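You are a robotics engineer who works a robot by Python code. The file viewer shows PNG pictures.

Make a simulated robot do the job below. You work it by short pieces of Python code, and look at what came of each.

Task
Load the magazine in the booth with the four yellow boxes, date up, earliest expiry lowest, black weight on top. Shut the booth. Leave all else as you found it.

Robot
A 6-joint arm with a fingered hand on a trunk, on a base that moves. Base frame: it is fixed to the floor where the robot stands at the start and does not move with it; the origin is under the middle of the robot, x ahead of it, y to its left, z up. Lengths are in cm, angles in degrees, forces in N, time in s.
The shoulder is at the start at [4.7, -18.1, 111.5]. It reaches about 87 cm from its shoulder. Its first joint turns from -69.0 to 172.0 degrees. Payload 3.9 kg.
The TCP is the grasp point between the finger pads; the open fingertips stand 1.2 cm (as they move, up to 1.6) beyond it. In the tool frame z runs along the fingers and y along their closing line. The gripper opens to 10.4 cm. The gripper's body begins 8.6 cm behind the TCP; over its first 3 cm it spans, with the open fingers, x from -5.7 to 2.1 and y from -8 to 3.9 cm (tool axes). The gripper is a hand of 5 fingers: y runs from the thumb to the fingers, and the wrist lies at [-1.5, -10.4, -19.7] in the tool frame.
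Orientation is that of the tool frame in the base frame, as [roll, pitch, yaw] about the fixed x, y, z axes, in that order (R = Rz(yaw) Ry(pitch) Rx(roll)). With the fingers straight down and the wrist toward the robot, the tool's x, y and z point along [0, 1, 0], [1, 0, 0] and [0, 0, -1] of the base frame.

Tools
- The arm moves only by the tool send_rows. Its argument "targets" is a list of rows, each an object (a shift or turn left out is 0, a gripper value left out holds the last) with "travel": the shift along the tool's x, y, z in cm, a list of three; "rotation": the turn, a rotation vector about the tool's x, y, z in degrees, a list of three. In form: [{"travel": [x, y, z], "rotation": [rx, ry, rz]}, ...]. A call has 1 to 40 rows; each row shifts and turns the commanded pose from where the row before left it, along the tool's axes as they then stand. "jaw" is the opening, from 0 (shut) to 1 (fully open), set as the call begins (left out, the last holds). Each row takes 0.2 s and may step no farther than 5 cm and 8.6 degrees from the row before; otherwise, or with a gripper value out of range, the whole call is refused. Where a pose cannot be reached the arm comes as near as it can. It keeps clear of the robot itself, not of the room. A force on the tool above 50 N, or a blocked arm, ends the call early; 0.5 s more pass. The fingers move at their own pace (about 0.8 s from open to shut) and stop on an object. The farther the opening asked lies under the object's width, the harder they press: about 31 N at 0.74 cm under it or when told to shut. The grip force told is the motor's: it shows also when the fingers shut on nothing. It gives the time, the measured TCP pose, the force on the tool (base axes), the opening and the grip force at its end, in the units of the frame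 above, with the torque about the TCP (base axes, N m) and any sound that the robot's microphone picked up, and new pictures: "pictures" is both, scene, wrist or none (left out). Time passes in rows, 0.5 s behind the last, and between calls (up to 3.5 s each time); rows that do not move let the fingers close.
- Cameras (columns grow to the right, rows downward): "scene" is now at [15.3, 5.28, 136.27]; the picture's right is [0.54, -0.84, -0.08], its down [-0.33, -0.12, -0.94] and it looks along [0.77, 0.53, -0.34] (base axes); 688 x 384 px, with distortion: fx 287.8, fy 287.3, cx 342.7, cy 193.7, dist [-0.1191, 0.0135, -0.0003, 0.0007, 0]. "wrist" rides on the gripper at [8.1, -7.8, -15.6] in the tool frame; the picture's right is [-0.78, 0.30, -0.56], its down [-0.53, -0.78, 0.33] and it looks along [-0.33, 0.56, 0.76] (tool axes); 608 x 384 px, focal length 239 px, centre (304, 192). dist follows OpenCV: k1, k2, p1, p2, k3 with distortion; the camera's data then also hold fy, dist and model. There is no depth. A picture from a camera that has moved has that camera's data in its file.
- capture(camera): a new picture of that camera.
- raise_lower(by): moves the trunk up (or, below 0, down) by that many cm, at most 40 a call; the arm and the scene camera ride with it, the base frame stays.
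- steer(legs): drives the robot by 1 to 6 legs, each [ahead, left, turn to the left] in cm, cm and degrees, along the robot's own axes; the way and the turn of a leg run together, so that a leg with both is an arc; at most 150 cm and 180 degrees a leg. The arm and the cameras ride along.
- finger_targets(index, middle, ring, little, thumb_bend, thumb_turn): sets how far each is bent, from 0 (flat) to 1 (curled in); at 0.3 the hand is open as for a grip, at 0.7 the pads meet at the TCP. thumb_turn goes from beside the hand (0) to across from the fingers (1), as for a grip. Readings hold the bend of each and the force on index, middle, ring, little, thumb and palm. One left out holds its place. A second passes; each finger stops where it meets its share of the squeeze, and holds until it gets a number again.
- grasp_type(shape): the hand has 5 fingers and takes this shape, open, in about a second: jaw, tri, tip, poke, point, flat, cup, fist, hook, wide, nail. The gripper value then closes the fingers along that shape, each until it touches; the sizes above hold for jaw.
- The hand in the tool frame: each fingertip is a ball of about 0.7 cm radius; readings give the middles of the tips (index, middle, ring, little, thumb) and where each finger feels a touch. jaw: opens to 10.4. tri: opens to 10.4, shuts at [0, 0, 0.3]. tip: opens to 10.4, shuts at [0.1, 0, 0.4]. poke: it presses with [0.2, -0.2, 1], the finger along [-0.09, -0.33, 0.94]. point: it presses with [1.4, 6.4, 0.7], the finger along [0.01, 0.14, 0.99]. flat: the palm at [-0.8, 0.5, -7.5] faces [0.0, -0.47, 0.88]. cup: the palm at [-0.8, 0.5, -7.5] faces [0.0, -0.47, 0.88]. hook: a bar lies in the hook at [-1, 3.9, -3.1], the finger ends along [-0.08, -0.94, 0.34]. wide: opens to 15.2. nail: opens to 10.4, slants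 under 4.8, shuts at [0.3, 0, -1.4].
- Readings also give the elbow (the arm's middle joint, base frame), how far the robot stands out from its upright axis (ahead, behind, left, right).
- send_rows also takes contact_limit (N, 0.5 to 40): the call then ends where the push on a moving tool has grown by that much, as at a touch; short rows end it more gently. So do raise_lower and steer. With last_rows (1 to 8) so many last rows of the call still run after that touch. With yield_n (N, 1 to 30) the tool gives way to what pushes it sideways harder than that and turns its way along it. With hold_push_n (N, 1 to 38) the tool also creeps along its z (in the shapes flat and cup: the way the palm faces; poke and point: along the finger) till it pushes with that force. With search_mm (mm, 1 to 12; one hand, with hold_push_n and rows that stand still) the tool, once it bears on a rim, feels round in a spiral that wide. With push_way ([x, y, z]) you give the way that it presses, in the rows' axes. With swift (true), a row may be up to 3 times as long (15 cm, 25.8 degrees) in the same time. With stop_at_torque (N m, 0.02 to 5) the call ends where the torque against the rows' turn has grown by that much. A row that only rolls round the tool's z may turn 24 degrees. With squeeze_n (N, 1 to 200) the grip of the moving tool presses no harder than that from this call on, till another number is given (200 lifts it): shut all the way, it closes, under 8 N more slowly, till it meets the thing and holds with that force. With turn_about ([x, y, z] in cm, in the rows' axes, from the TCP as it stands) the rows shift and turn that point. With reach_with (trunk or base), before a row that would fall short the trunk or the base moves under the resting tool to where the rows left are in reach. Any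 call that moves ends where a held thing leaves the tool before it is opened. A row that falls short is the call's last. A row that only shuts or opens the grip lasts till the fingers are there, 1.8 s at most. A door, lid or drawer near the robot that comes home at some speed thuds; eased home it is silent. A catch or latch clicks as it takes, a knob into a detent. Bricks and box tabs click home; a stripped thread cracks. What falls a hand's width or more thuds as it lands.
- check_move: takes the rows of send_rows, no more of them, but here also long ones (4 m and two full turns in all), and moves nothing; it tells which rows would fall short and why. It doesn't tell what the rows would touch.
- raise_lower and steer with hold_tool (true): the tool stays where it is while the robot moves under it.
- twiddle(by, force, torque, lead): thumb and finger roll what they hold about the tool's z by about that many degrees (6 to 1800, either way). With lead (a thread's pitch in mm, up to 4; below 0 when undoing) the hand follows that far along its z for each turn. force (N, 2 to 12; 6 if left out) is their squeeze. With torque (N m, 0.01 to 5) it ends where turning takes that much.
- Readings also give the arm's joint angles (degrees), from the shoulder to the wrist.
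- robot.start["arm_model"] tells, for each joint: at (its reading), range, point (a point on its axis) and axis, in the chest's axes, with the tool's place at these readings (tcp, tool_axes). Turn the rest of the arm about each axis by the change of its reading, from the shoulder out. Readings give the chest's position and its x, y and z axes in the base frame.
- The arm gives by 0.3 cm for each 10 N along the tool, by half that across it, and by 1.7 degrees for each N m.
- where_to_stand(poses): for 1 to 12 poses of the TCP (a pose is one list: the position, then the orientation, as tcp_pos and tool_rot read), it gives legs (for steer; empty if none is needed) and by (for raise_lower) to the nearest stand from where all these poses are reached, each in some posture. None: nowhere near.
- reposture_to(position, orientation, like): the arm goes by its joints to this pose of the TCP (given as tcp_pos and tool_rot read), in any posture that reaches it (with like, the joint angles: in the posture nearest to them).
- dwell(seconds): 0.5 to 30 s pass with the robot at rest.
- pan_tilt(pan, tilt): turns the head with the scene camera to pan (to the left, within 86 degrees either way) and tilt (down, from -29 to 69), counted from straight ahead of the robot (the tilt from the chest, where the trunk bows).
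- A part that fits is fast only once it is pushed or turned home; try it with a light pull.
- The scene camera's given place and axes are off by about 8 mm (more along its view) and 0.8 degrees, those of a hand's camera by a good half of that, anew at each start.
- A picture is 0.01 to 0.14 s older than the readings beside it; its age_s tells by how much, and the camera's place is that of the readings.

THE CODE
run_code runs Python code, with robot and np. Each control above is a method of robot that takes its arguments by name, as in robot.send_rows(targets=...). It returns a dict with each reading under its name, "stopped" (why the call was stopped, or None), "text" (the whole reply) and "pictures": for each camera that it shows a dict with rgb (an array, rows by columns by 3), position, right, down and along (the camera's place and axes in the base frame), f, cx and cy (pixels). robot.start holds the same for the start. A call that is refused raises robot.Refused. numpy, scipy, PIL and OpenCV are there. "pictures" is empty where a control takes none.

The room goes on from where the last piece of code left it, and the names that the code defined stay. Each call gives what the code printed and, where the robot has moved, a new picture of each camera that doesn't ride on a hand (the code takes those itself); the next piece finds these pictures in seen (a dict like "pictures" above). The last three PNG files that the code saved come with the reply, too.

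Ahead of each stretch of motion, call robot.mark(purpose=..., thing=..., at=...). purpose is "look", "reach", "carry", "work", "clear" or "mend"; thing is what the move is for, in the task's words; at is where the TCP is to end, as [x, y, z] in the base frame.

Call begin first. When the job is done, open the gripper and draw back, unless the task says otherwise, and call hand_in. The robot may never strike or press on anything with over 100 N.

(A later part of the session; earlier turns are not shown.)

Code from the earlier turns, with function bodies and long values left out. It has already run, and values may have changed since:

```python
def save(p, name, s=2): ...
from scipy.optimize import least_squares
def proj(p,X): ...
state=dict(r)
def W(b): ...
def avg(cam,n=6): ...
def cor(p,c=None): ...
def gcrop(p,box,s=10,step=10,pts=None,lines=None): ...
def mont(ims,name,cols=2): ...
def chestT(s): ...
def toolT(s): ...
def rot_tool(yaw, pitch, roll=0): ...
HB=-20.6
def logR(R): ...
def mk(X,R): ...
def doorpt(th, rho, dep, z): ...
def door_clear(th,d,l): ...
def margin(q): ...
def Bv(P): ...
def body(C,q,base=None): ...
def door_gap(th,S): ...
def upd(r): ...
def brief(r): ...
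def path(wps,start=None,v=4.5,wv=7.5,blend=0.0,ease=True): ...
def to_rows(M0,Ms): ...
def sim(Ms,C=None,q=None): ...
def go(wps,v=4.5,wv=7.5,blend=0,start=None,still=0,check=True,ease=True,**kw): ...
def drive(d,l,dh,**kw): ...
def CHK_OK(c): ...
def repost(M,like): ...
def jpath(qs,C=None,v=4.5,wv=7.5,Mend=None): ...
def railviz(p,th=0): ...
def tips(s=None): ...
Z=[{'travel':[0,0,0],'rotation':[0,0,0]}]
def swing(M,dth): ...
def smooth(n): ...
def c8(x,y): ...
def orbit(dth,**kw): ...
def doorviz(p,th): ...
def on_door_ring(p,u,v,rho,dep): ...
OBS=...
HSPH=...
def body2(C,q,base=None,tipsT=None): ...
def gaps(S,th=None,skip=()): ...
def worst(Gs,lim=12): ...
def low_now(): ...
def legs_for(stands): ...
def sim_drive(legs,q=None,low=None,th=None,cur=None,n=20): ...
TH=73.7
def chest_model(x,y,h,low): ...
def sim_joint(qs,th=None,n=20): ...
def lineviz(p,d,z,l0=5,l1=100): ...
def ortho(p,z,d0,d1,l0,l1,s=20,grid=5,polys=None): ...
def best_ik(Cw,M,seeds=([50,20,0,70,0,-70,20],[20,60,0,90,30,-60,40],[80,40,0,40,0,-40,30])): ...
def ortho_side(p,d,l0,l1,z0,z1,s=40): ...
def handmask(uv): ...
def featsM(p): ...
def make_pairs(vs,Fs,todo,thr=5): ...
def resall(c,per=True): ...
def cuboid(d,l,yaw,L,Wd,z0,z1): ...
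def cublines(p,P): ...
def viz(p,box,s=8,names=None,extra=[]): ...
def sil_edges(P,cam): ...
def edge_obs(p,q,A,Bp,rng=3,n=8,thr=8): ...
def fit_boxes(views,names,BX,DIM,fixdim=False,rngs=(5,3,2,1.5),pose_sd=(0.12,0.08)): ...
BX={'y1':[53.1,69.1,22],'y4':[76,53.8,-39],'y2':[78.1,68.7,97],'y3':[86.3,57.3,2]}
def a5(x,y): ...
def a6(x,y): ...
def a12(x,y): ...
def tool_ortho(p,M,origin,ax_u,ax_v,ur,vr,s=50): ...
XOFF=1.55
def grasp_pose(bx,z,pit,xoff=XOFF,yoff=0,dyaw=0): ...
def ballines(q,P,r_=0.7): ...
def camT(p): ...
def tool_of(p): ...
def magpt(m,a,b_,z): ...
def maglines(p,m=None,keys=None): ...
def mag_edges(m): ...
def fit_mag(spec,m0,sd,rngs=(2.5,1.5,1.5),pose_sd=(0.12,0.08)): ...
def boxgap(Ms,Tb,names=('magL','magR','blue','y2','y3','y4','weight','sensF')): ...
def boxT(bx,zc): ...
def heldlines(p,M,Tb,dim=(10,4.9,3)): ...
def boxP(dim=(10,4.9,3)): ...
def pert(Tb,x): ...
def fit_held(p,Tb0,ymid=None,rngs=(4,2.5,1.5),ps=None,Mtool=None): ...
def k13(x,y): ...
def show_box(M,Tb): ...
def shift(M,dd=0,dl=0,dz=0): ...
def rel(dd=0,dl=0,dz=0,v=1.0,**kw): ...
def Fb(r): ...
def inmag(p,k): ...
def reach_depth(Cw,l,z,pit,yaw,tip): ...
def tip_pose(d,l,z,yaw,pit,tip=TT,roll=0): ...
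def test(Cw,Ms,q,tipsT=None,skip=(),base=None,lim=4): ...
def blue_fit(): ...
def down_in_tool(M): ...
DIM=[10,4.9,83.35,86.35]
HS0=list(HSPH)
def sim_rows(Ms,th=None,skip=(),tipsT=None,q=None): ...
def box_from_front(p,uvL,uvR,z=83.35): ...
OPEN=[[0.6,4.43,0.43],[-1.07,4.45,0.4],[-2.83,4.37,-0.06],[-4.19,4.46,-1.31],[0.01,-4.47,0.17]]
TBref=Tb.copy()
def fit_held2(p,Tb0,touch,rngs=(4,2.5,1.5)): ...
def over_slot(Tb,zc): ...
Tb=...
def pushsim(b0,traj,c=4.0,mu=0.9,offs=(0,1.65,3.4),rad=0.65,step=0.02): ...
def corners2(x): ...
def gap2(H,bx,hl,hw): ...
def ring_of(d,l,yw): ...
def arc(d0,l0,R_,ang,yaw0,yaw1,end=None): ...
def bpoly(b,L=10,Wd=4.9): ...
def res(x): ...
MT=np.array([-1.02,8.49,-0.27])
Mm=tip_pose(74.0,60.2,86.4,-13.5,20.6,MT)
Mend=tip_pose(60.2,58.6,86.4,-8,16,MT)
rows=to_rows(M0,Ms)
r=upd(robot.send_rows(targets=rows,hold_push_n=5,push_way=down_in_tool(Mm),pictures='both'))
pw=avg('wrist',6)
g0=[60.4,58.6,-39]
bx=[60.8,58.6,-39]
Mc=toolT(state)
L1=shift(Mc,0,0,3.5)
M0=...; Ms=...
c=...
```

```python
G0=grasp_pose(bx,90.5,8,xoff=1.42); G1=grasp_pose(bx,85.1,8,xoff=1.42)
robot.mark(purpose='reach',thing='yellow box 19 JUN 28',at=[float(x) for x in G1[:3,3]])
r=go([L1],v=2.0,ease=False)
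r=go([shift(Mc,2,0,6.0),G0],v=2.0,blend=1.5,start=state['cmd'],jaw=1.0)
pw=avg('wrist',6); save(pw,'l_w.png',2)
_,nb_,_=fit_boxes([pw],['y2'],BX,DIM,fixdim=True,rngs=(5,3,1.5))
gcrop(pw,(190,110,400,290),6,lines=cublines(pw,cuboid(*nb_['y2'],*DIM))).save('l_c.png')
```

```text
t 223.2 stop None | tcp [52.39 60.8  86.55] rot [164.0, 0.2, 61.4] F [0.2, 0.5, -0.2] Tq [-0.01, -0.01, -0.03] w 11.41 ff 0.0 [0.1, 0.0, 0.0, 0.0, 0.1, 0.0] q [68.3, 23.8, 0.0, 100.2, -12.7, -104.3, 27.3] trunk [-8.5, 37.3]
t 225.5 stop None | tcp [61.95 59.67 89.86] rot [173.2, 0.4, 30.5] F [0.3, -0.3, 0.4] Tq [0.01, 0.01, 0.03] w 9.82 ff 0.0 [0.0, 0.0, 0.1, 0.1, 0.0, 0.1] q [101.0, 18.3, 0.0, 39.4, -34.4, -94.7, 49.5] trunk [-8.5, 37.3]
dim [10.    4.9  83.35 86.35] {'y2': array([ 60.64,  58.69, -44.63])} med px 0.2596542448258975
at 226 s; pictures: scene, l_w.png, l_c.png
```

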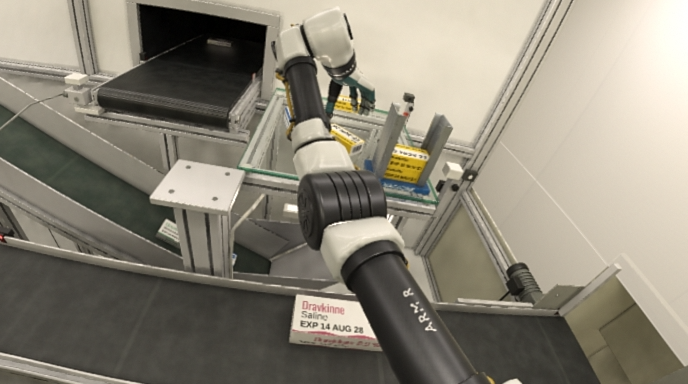

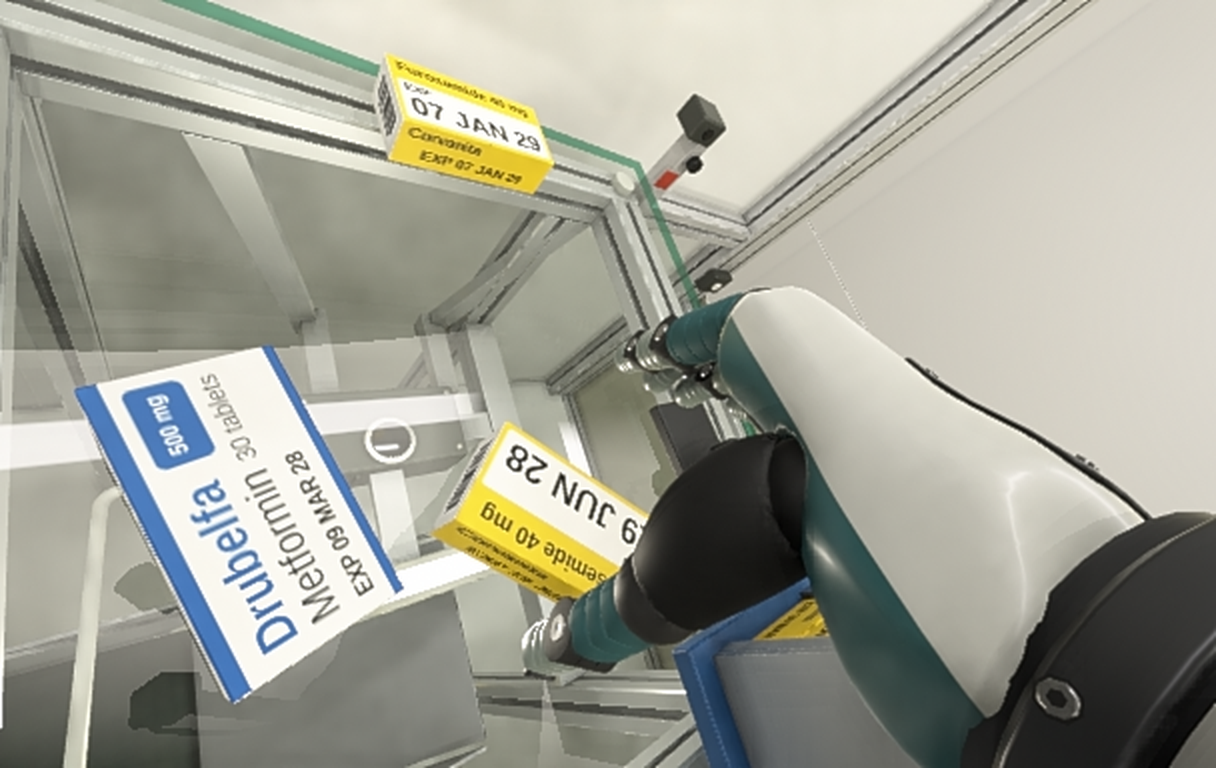

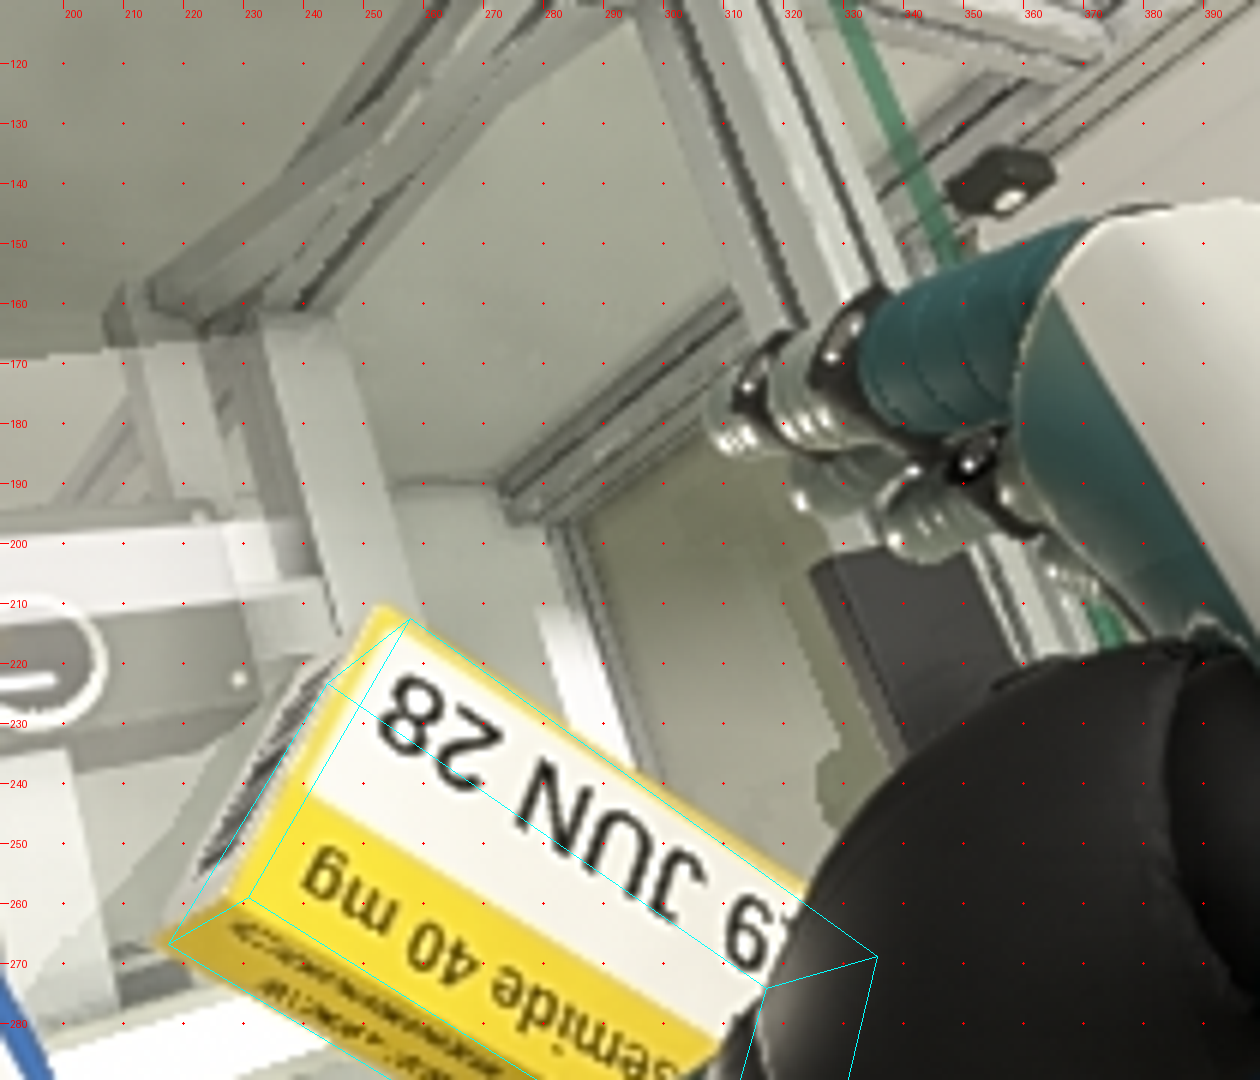

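```python
cw=cor(pw)
pts={7:(252.8,209.8),4:(227,259.3),0:(214.6,266)}
def res(x):
    P=cuboid(*x,*DIM); uv=proj(cw,P); R_=[uv[k]-np.array(v) for k,v in pts.items()]
    for (a,b_),u in [((7,6),(323.5,257.5))]:
        t=uv[b_]-uv[a]; t/=np.linalg.norm(t); e=np.array(u)-uv[a]; R_.append([t[0]*e[1]-t[1]*e[0]])
    return np.concatenate(R_)
s_=least_squares(res,nb_['y2']); print(s_.x,np.round(s_.fun,1))
BX['y2']=list(s_.x)
_,nb_,_=fit_boxes([pw],['y2','y3'],BX,DIM,fixdim=True,rngs=(2,1.5))
gcrop(pw,(190,190,350,330),7,lines=cublines(pw,cuboid(*nb_['y2'],*DIM))).save('l_c2.png')
bx=nb_['y2']
G1=grasp_pose(bx,85.1,8,xoff=1.42)
M0,Ms=path([grasp_pose(bx,88.3,8,xoff=1.42),G1],None,1.0,7.5,0,False)
qs,es,Gs=sim_rows(Ms,TH,skip=('y2',),tipsT=OPEN); print(len(Ms),np.round(max(es),2),worst(Gs,3),np.round(qs[0]),np.round(qs[-1]))
print('cmd-meas',np.round(Bv(state['cmd'][:3,3])-Bv(toolT(state)[:3,3]),2))
```

```text
[ 61.    58.89 -41.92] [ 0.1  0.6  0.2 -0.7 -0.4  0.5  0.3]
dim [10.    4.9  83.35 86.35] {'y2': array([ 60.84,  58.88, -44.39]), 'y3': array([85.57, 57.29,  2.25])} med px 0.30788686980120406
5 0.02 {'blue': (1.4, 'hand', 4), 'table': (0.2, 'tip', 4)} [100.  18.   0.  37. -36. -94.  54.] [ 95.  18.   0.  40. -36. -93.  58.]
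cmd-meas [[-0.26  0.04  0.64]]
at 226 s; pictures: l_c2.png
```

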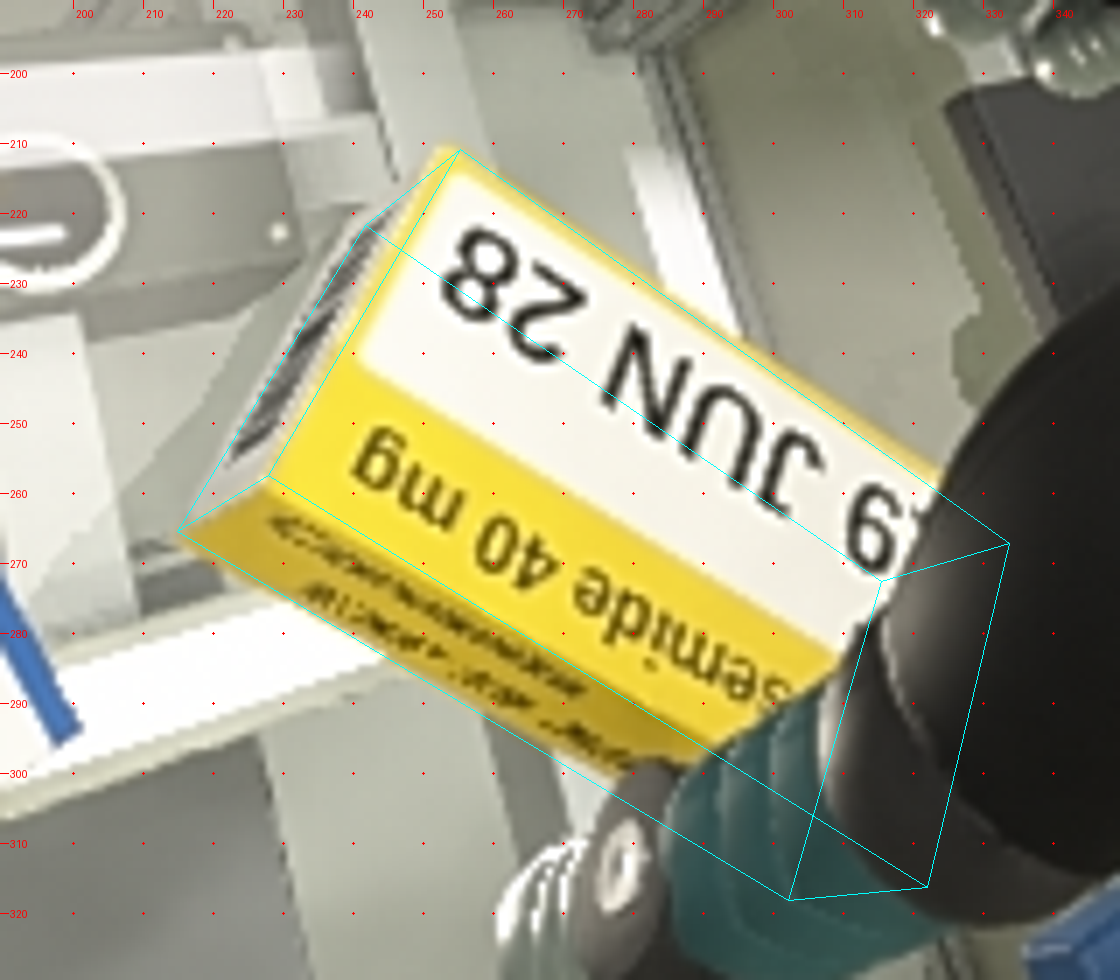

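```python
bx=[60.92,58.9,-42.6]; BX['y2']=bx
G1=grasp_pose(bx,85.1,8,xoff=1.42)
r=go([grasp_pose(bx,88.3,8,xoff=1.42),G1],v=1.0,blend=0.8,jaw=0.72,contact_limit=4)
print(np.round(Bv(tips()),1))
if r['stopped'] is None:
    r=upd(robot.send_rows(targets=Z*3,jaw=0,squeeze_n=10)); brief(r)
    pw=avg('wrist',6); save(pw,'m_w.png',2)
    Tb=fit_held2(pw,TBref,r['touch']); show_box(toolT(state),Tb)
    gcrop(pw,(220,130,400,290),7,lines=heldlines(pw,Tb)).save('m_c.png')
```

```text
t 227.9 stop None | tcp [61.88 59.94 85.14] rot [172.3, 0.1, 26.6] F [-0.2, 0.3, 0.1] Tq [-0.01, -0.02, 0.0] w 7.62 ff 0.1 [0.0, 0.1, 0.0, 0.1, 0.0, 0.0] q [94.2, 17.8, 0.0, 42.8, -35.2, -94.4, 55.7] trunk [-8.5, 37.3]
[[65.5 57.2 85.3]
 [64.4 56.1 85.3]
 [63.3 55.  85.7]
 [62.2 53.8 87.1]
 [58.7 62.9 84.2]]
t 230.0 stop None | tcp [61.89 59.95 85.09] rot [172.3, 0.0, 26.7] F [-0.3, 0.5, 0.3] Tq [-0.03, 0.0, 0.0] w 4.38 ff 10.4 [4.6, 1.7, 1.1, 0.0, 7.4, 0.0] q [94.2, 17.8, 0.0, 42.8, -35.2, -94.4, 55.7] trunk [-8.5, 37.3]
    mean force [-0.03, -0.03, -0.06]
    touch [[0.59, 2.38, 0.4], [-1.1, 2.31, 0.34], [-2.74, 2.36, 0.01], None, [0.01, -2.73, 0.38]]
held at [-1.72 -0.17  0.06] rot [-0.52 -2.89  0.18] 0.3493244301736067
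box at [60.61 58.79 85.01] rot about (long,short,down) [ 0.02 -2.6  43.08]
Traceback (most recent call last):
  File "code110", line 9, in <module>
    gcrop(pw,(220,130,400,290),7,lines=heldlines(pw,Tb)).save('m_c.png')
                                       ~~~~~~~~~^^^^^^^
TypeError: heldlines() missing 1 required positional argument: 'Tb'
at 230 s; pictures: scene, m_w.png
```

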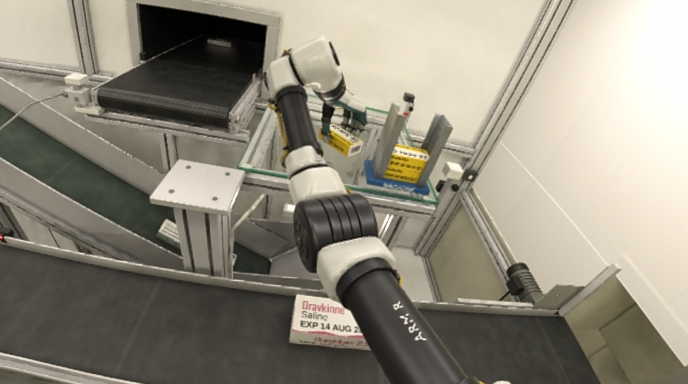

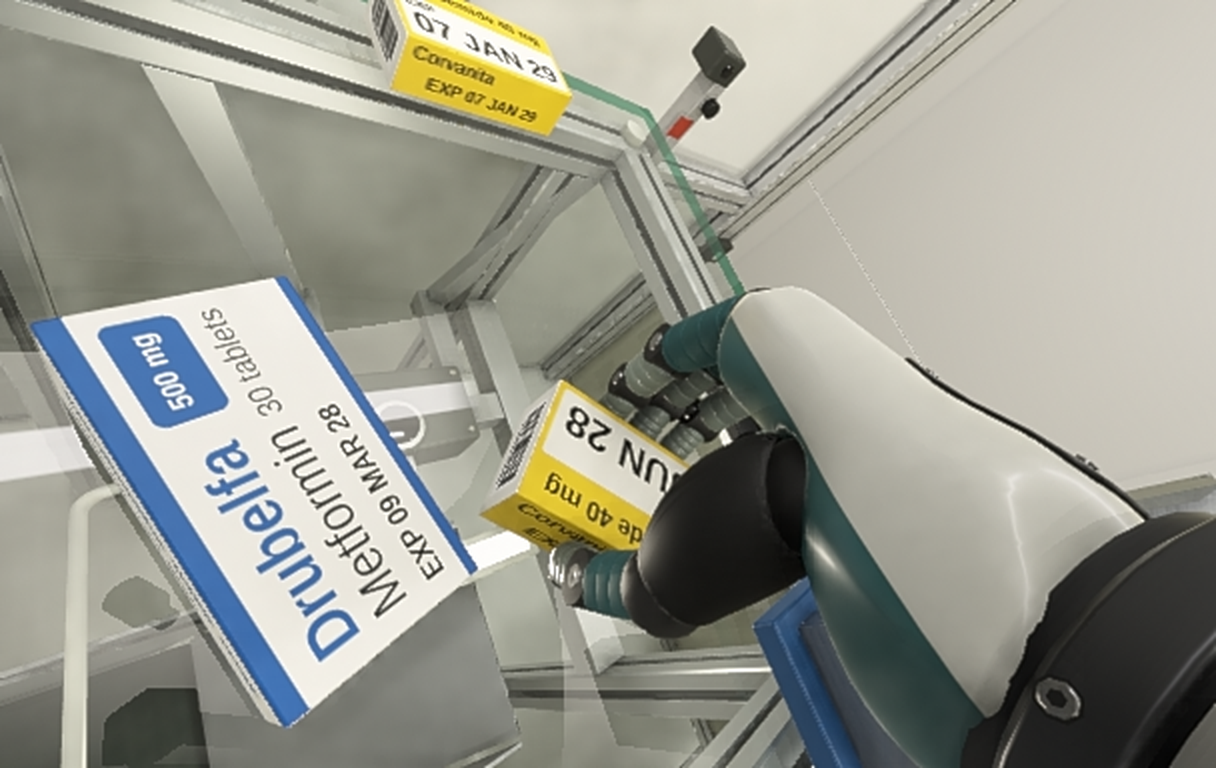

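```python
print(np.round(TBref,3))
Mt=tool_of(pw)
mont([gcrop(pw,(230,175,360,290),7,lines=heldlines(pw,Mt,T_)) for T_ in (Tb,TBref)],'m_c.png')
```

```text
[[ 1.   -0.    0.01 -1.64]
 [ 0.01  0.99 -0.13 -0.15]
 [-0.01  0.13  0.99  0.23]
 [ 0.    0.    0.    1.  ]]
at 230 s; pictures: m_c.png
```

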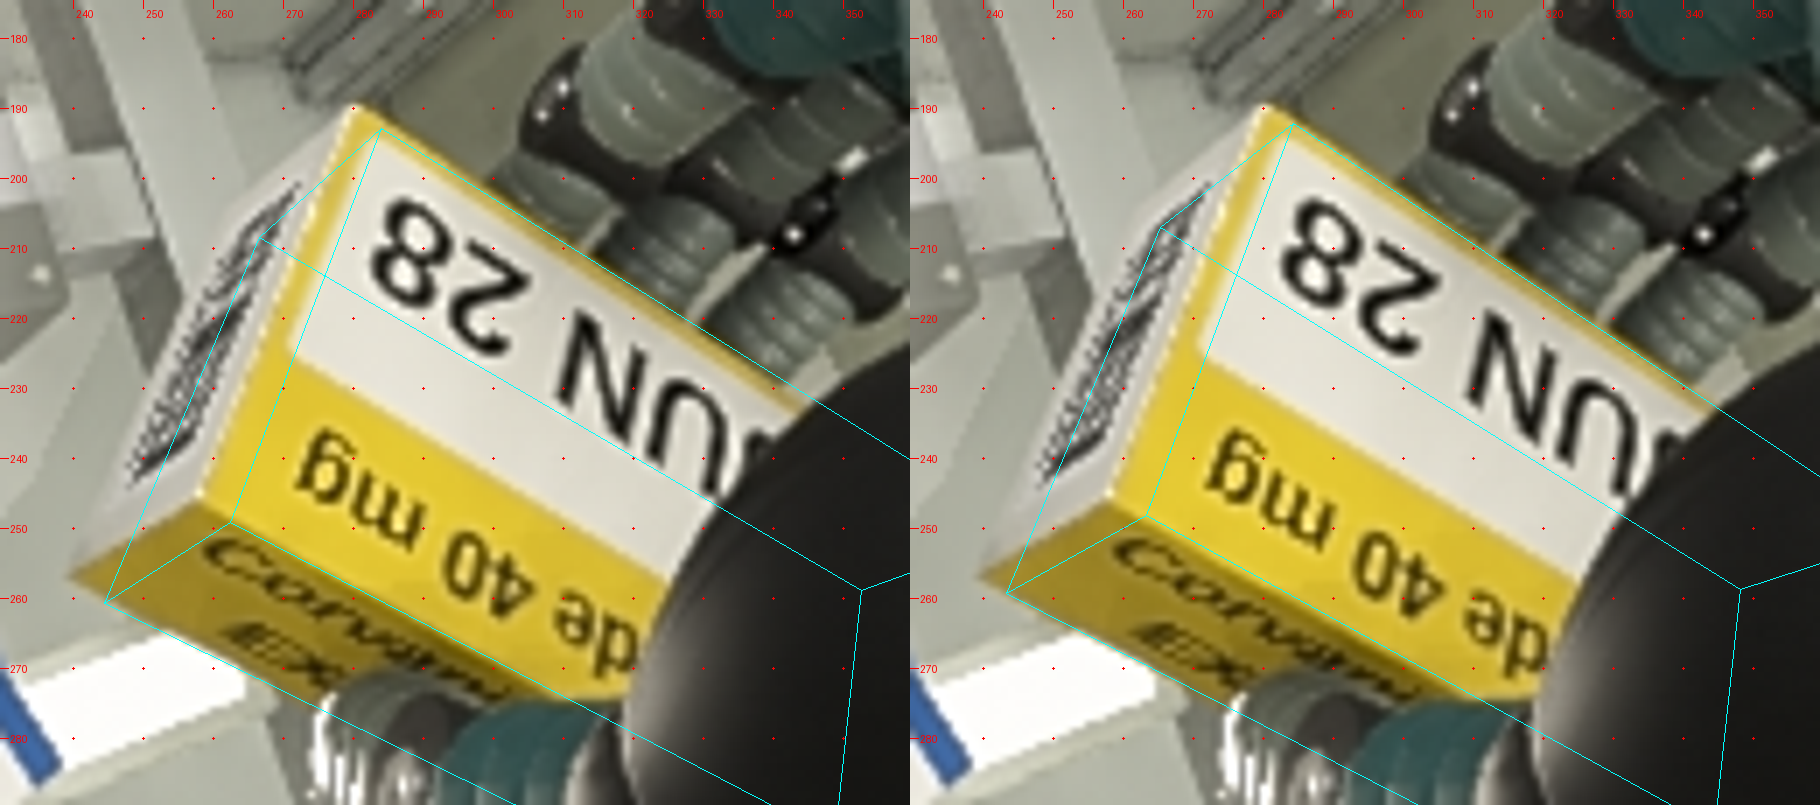

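```python
Tb=fit_held2(pw,pert(TBref,np.array([0.42,0,0,0,0,0])),r['touch'],rngs=(2.5,1.5,1.2)); show_box(toolT(state),Tb)
gcrop(pw,(230,175,360,290),7,lines=heldlines(pw,Mt,Tb)).save('m_c2.png')
OBS.pop('y2',None)
bx_,by_,bh_=state['robot x, y, heading']; dC=chestT(state)@np.linalg.inv(chest_model(bx_,by_,bh_,low_now()))
S0=over_slot(Tb,102.0); print('slot TCP',np.round(Bv(S0[:3,3]),2))
Mg=toolT(state)
for low in (2,4):
    Cw=dC@chest_model(bx_,by_,bh_,low); Mu=shift(Mg,0,0,low_now()-low)
    W1=mk(W([58,59,103.5]),rot_tool(HB-25,8)); W2=mk(W([50.2,50,103.5]),S0[:3,:3])
    M0,Ms=path([W1,W2,S0,over_slot(Tb,92.0)],Mu,2.5,7.5,1.5,False)
    qs,es,w_=test(Cw,Ms,np.array(state['joint angles']),None,(),None,3); print(low,len(Ms),np.round(max(es),2),w_,np.round(qs[0]),np.round(qs[-1]),boxgap(Ms[:-4],Tb))
```

```text
held at [-1.23 -0.18  0.16] rot [-0.91  0.21 -0.14] 0.10924142853615612
box at [60.94 59.15 84.91] rot about (long,short,down) [-1.51  0.21 42.75]
slot TCP [[ 49.87  47.81 102.16]]
2 13 0.01 {'magL': (0.0, 'hand', 12), 'magR': (-0.3, 'hand', 12)} [ 92.  16.   0.  23. -36. -82.  58.] [ 34.  55.   0. 103.  28. -91.  41.] {'magL': (0.5, 8), 'magR': (0.5, 8), 'blue': (11.0, 0), 'y3': (21.8, 0), 'weight': (11.6, 0), 'sensF': (11.3, 8)}
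4 14 0.02 {'magL': (0.0, 'hand', 13), 'magR': (-0.3, 'hand', 13)} [ 93.  16.   0.  26. -36. -84.  57.] [ 37.  58.   0. 105.  32. -93.  42.] {'magL': (0.3, 9), 'magR': (0.3, 9), 'blue': (9.1, 0), 'y3': (20.6, 0), 'weight': (9.9, 0), 'sensF': (11.1, 9)}
at 230 s; pictures: m_c2.png
```

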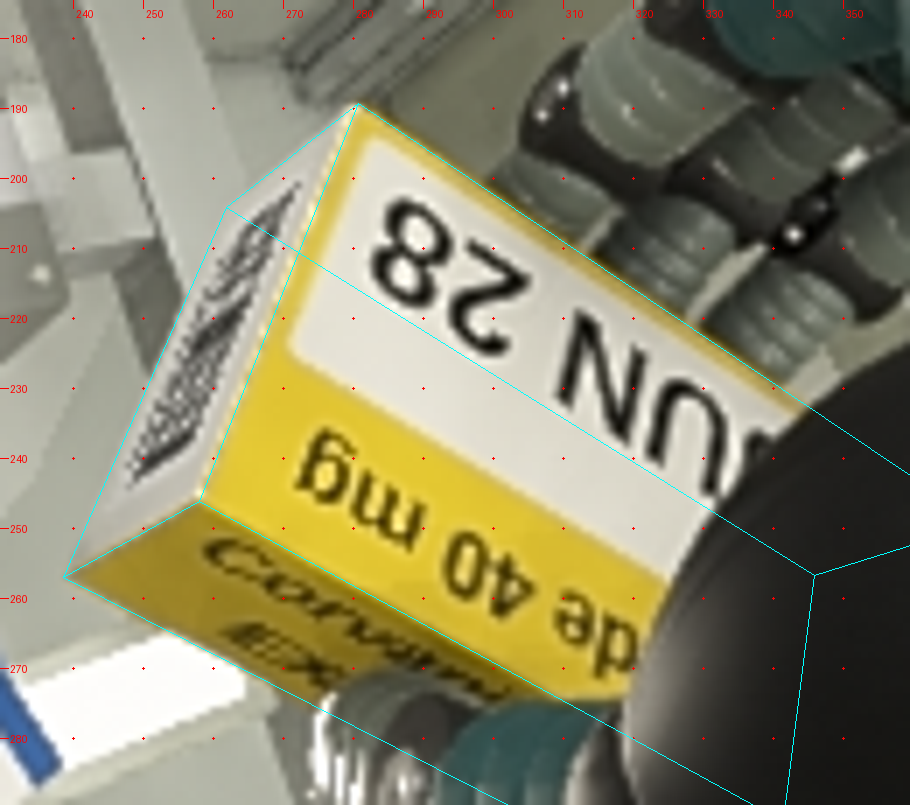

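```python
Tb[:3,:3]=Mg[:3,:3].T@rot_tool(HB-42.75,0); show_box(Mg,Tb)
S0=over_slot(Tb,102.0); S1=over_slot(Tb,92.0)
robot.mark(purpose='carry',thing='yellow box 19 JUN 28',at=[float(x) for x in S1[:3,3]])
r=upd(robot.raise_lower(by=12)); brief(r)
W1=mk(W([57,58,103.5]),rot_tool(HB-25,8)); W2=mk(W([50.2,50,103.5]),S0[:3,:3])
r=go([W1,W2,S0],v=2.5,blend=1.5,still=2)
pw=avg('wrist',6); ps=avg('scene',6); save(pw,'n_w.png',2)
Tb2=fit_held2(pw,Tb,r['touch'],rngs=(2.5,1.5,1.2)); show_box(toolT(state),Tb2); show_box(toolT(state),Tb)
```

```text
box at [60.94 59.15 84.91] rot about (long,short,down) [ 0.    0.   42.75]
t 231.6 stop None | tcp [62.06 59.97 92.68] rot [171.7, 0.2, 26.4] F [0.4, 0.6, 0.1] Tq [0.02, -0.01, -0.02] w 4.28 ff 10.7 [6.2, 2.3, 1.4, 0.0, 9.9, 0.0] q [96.5, 15.9, 0.0, 17.4, -39.6, -82.0, 65.2] trunk [-16.3, 29.4]
    touch [[0.5, 2.28, 0.38], [-1.09, 2.09, 0.34], [-2.67, 2.17, -0.06], None, [0.08, -2.68, 0.35]]
t 234.5 stop None | tcp [ 49.6   47.72 102.41] rot [172.5, 0.0, 69.9] F [-0.2, 0.1, -1.3] Tq [0.02, 0.03, -0.01] w 4.29 ff 10.1 [6.1, 2.3, 1.3, 0.0, 9.7, 0.0] q [64.7, 50.6, 0.0, 100.5, 25.2, -112.2, 27.8] trunk [-16.3, 29.4]
    mean force [0.12, 0.42, -0.94]
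    touch [[0.59, 2.3, 0.38], [-1.06, 2.24, 0.32], [-2.66, 2.21, -0.03], None, [0.05, -2.7, 0.4]]
held at [-1.2  -0.23  0.14] rot [-1.05  0.28  0.06] 0.20097676039238116
box at [ 49.39  46.52 102.24] rot about (long,short,down) [-1.24  0.8  -0.24]
box at [ 49.45  46.49 102.23] rot about (long,short,down) [ 0.2  -0.   -0.45]
at 234 s; pictures: scene, n_w.png
```

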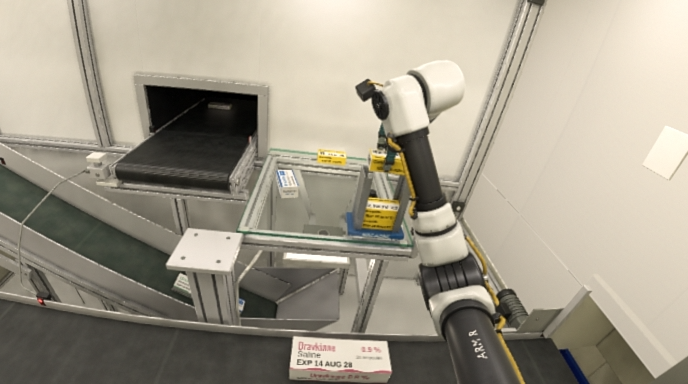

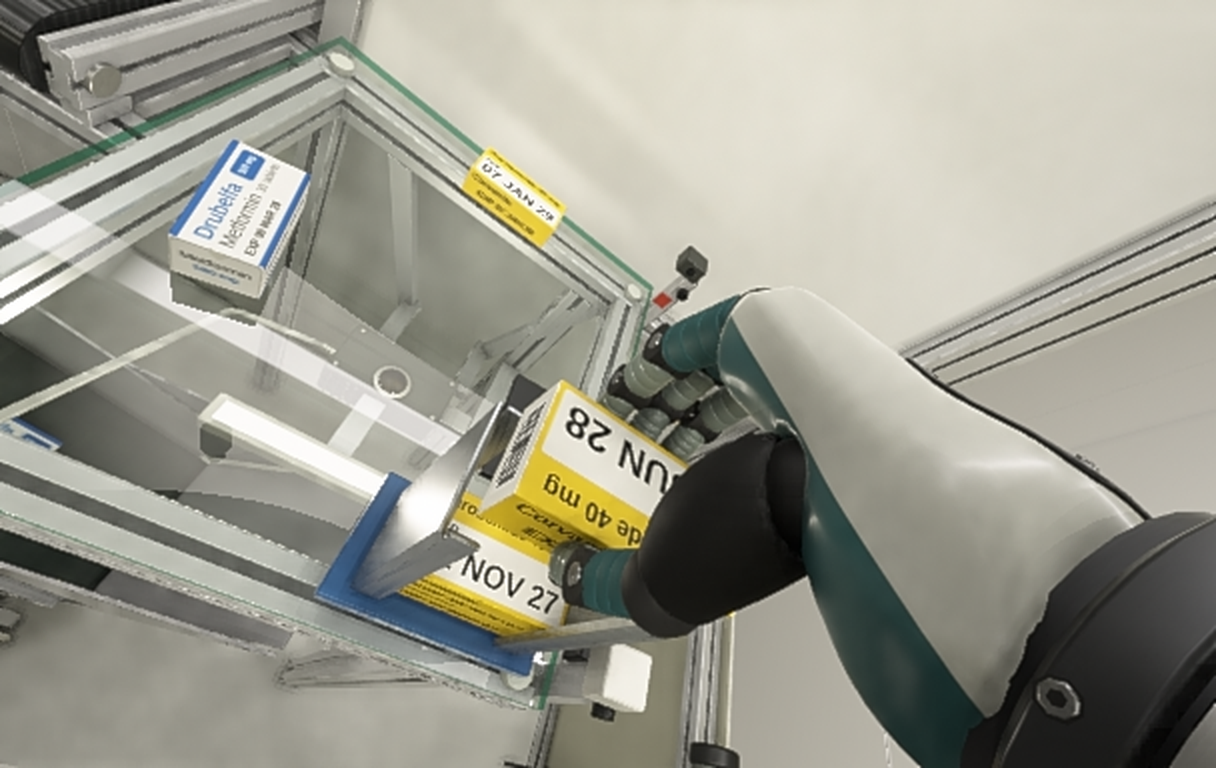

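```python
Mt=tool_of(pw)
S0=over_slot(Tb,101.2); S1=over_slot(Tb,92.0)
gcrop(pw,(150,170,350,345),6,lines=maglines(pw)+heldlines(pw,Mt,Tb)).save('n_c.png')
M0,Ms=path([S0,S1],None,1.0,7.5,0,False)
qs,es,Gs=sim_rows(Ms,TH); print(len(Ms),np.round(max(es),2),worst(Gs,3),np.round(qs[0]),np.round(qs[-1]))
print([ (round(Bv(M[:3,3])[0][2],1),G['magL'],G['magR']) for M,G in zip(Ms,Gs)])
```

```text
11 0.0 {'magL': (0.2, 'hand', 9), 'magR': (-0.4, 'hand', 10)} [  62.   52.    0.  101.   26. -110.   29.] [ 36.  65.   0. 108.  37. -91.  47.]
[(np.float64(101.5), (1.8, 'tip'), (2.6, 'tip')), (np.float64(100.6), (1.3, 'tip'), (1.9, 'tip')), (np.float64(99.6), (1.1, 'tip'), (1.0, 'tip')), (np.float64(98.7), (1.1, 'tip'), (0.4, 'tip')), (np.float64(97.8), (1.1, 'tip'), (0.3, 'tip')), (np.float64(96.8), (0.7, 'finger'), (-0.0, 'finger')), (np.float64(95.9), (0.7, 'finger'), (-0.1, 'finger')), (np.float64(95.0), (0.7, 'finger'), (-0.1, 'finger')), (np.float64(94.0), (0.3, 'hand'), (-0.1, 'finger')), (np.float64(93.1), (0.2, 'hand'), (-0.3, 'hand')), (np.float64(92.2), (0.2, 'hand'), (-0.4, 'hand'))]
at 234 s; pictures: n_c.png
```

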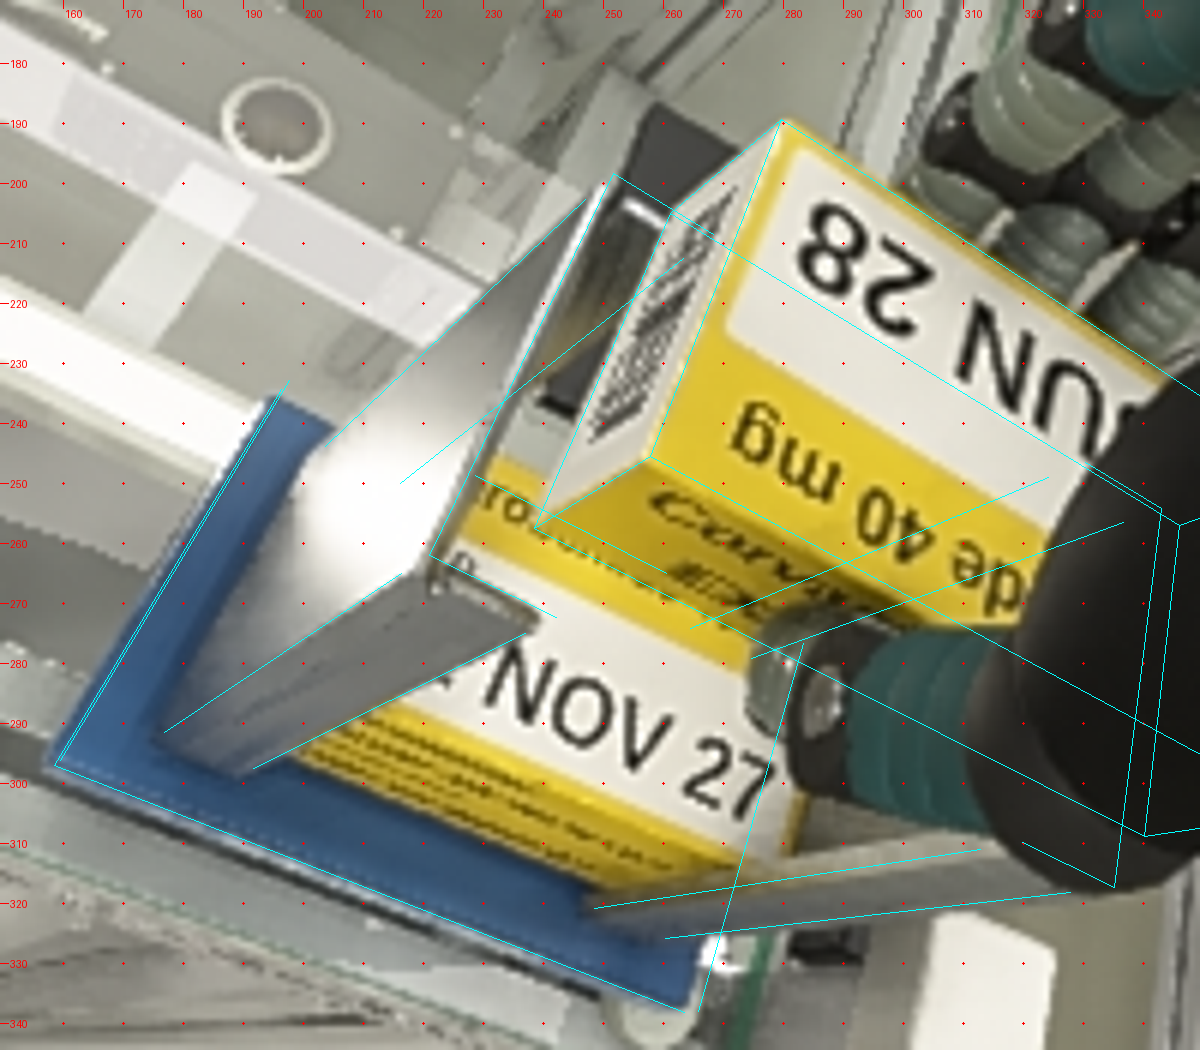

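```python
S1=over_slot(Tb,91.7)
r=go([S0,S1],v=0.5,contact_limit=3,ease=False,still=2,pictures='wrist')
show_box(toolT(state),Tb); print(Fb(r) if callable(Fb) else '')
save(r['pictures']['wrist'],'o_w.png',2)
```

```text
t 238.8 stop stopped in row 19: the force on the tool changed by as much as was asked; the commanded pose now lies on the row's line, as far along as the tool got | tcp [49.99 47.93 94.14] rot [172.5, 0.1, 69.9] F [-0.9, 2.9, 0.0] Tq [-0.05, 0.06, 0.08] w 4.26 ff 10.0 [5.7, 2.4, 0.8, 1.3, 9.7, 0.0] q [41.9, 61.9, 0.0, 107.1, 35.5, -96.2, 43.2] trunk [-16.4, 29.3]
    touch [[0.55, 2.19, 0.41], [-0.95, 2.25, 0.32], [-2.71, 2.23, -0.14], [-5.41, 3.22, -4.5], [0.16, -2.8, 0.4]]
box at [49.84 46.7  93.96] rot about (long,short,down) [ 0.2  -0.1  -0.45]
[-1.86  2.4   0.  ]
at 239 s; pictures: scene, o_w.png
```

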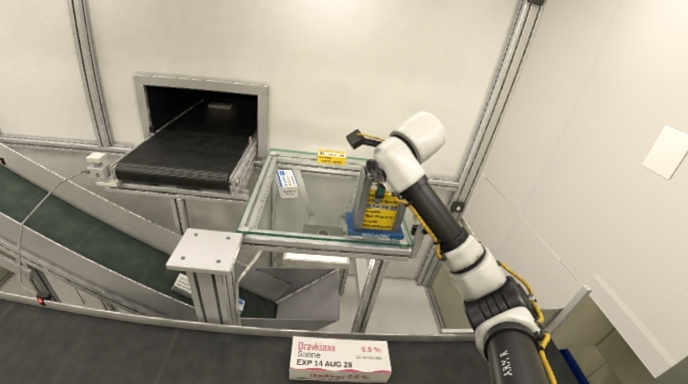

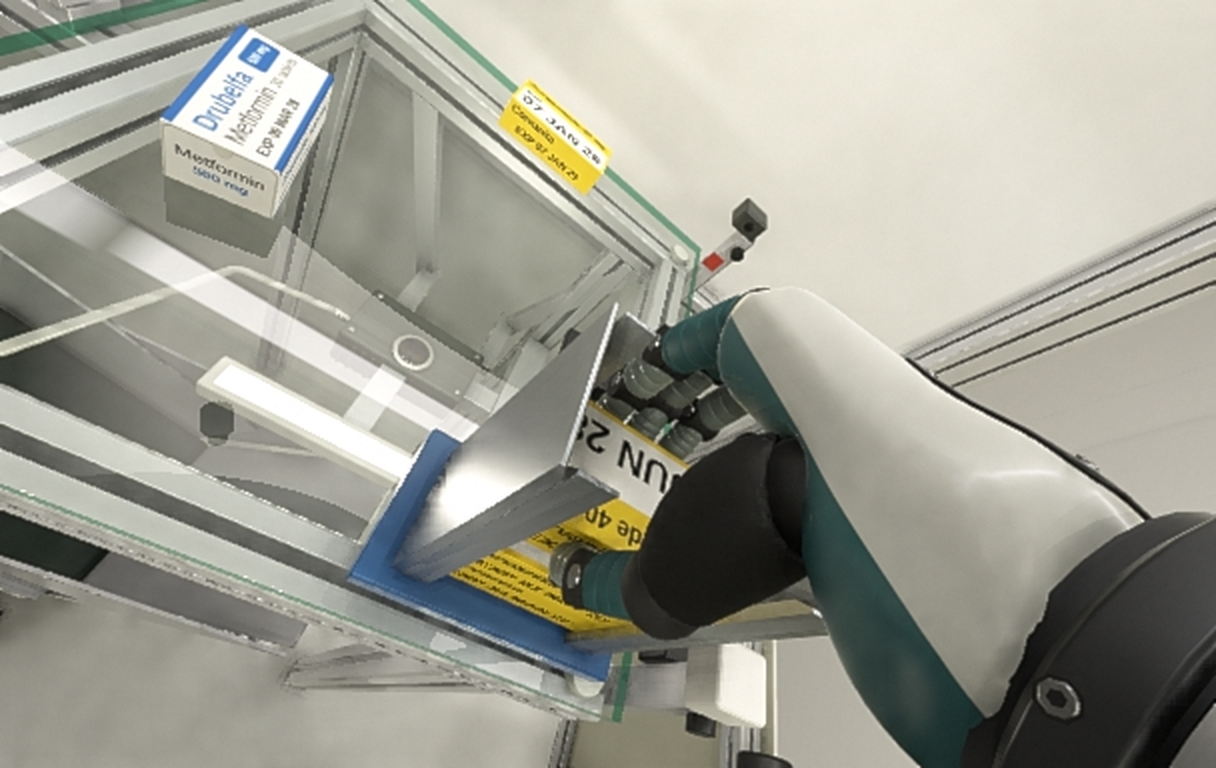

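```python
Mc=toolT(state)
r=go([shift(Mc,-0.15,0.17,-0.2),shift(Mc,-0.15,0.17,-2.3)],v=0.4,contact_limit=3,ease=False,still=2,pictures='wrist')
show_box(toolT(state),Tb); print(Fb(r))
```

```text
t 240.6 stop stopped in row 6: the force on the tool changed by as much as was asked; the commanded pose now lies on the row's line, as far along as the tool got | tcp [49.98 47.98 92.63] rot [172.6, 0.1, 69.9] F [-0.5, -0.9, 0.7] Tq [-0.1, 0.03, 0.06] w 4.2 ff 10.2 [6.8, 2.6, 1.2, 1.5, 10.1, 0.1] q [38.7, 63.0, 0.0, 107.9, 35.8, -94.0, 45.2] trunk [-16.4, 29.3]
    touch [[0.61, 2.37, 0.36], [-1.11, 2.3, 0.22], [-2.82, 2.33, 0.05], [-5.55, 3.08, -4.83], [0.05, -2.76, 0.38]]
box at [49.83 46.75 92.45] rot about (long,short,down) [ 0.3  -0.1  -0.45]
[-0.15 -1.02  0.7 ]
at 241 s; pictures: scene
```

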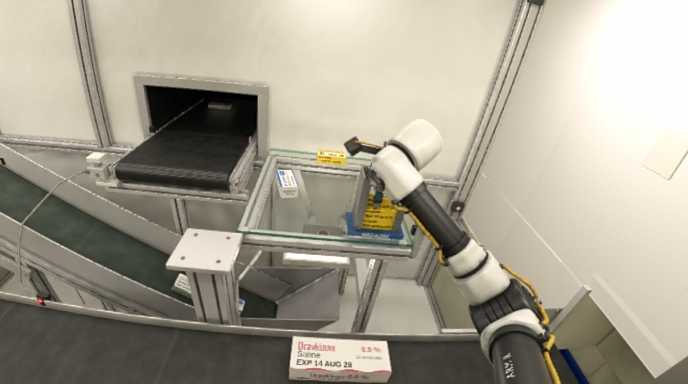

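```python
Mc=toolT(state)
r=go([shift(Mc,0,0,-0.6)],v=0.2,contact_limit=3,ease=False,still=2)
show_box(toolT(state),Tb); print(Fb(r))
Mc=toolT(state); U0=shift(Mc,0,0.1,102.3-Mc[2,3])
robot.mark(purpose='clear',thing='yellow box 19 JUN 28',at=[float(x) for x in U0[:3,3]])
r=upd(robot.send_rows(targets=Z*3,jaw=0.6,squeeze_n=200)); brief(r)
r=go([shift(Mc,0,0.1,0.6),U0],v=0.6,contact_limit=6,ease=False,pictures='wrist')
pw=avg('wrist',6); ps=avg('scene',6)
mont([gcrop(pw,(150,170,350,345),5,lines=inmag(pw,2)),gcrop(ps,(330,140,430,240),8,lines=inmag(ps,2))],'p_c.png')
```

```text
t 241.6 stop stopped in row 3: the force on the tool changed by as much as was asked; the commanded pose now lies on the row's line, as far along as the tool got | tcp [49.92 47.98 92.62] rot [172.5, 0.1, 69.9] F [0.1, -0.1, 1.5] Tq [-0.08, 0.09, 0.03] w 4.2 ff 9.7 [6.7, 2.7, 1.3, 1.7, 10.3, 0.1] q [38.3, 63.4, 0.0, 108.1, 36.2, -93.7, 45.6] trunk [-16.4, 29.3]
    touch [[0.58, 2.32, 0.36], [-1.05, 2.38, 0.28], [-2.79, 2.32, 0.06], [-5.49, 3.09, -4.76], [0.1, -2.64, 0.44]]
box at [49.78 46.75 92.44] rot about (long,short,down) [ 0.2  -0.1  -0.45]
[ 0.13 -0.06  1.5 ]
t 243.8 stop None | tcp [49.92 48.03 92.48] rot [172.5, -0.2, 69.8] F [0.1, 0.9, -0.4] Tq [-0.04, 0.02, 0.0] w 6.41 ff 0.0 [0.0, 0.1, 0.0, 0.0, 0.0, 0.0] q [39.0, 62.5, 0.0, 107.8, 35.4, -94.1, 45.2] trunk [-16.4, 29.3]
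    mean force [0.0, 0.05, 0.26]
t 248.2 stop None | tcp [ 49.95  47.95 102.26] rot [172.5, -0.1, 69.7] F [-0.4, -0.1, -0.6] Tq [-0.02, -0.03, 0.01] w 6.41 ff 0.0 [0.0, 0.0, 0.0, 0.0, 0.1, 0.0] q [65.7, 48.9, 0.0, 99.3, 23.2, -112.2, 26.6] trunk [-16.4, 29.3]
at 248 s; pictures: scene, p_c.png
```

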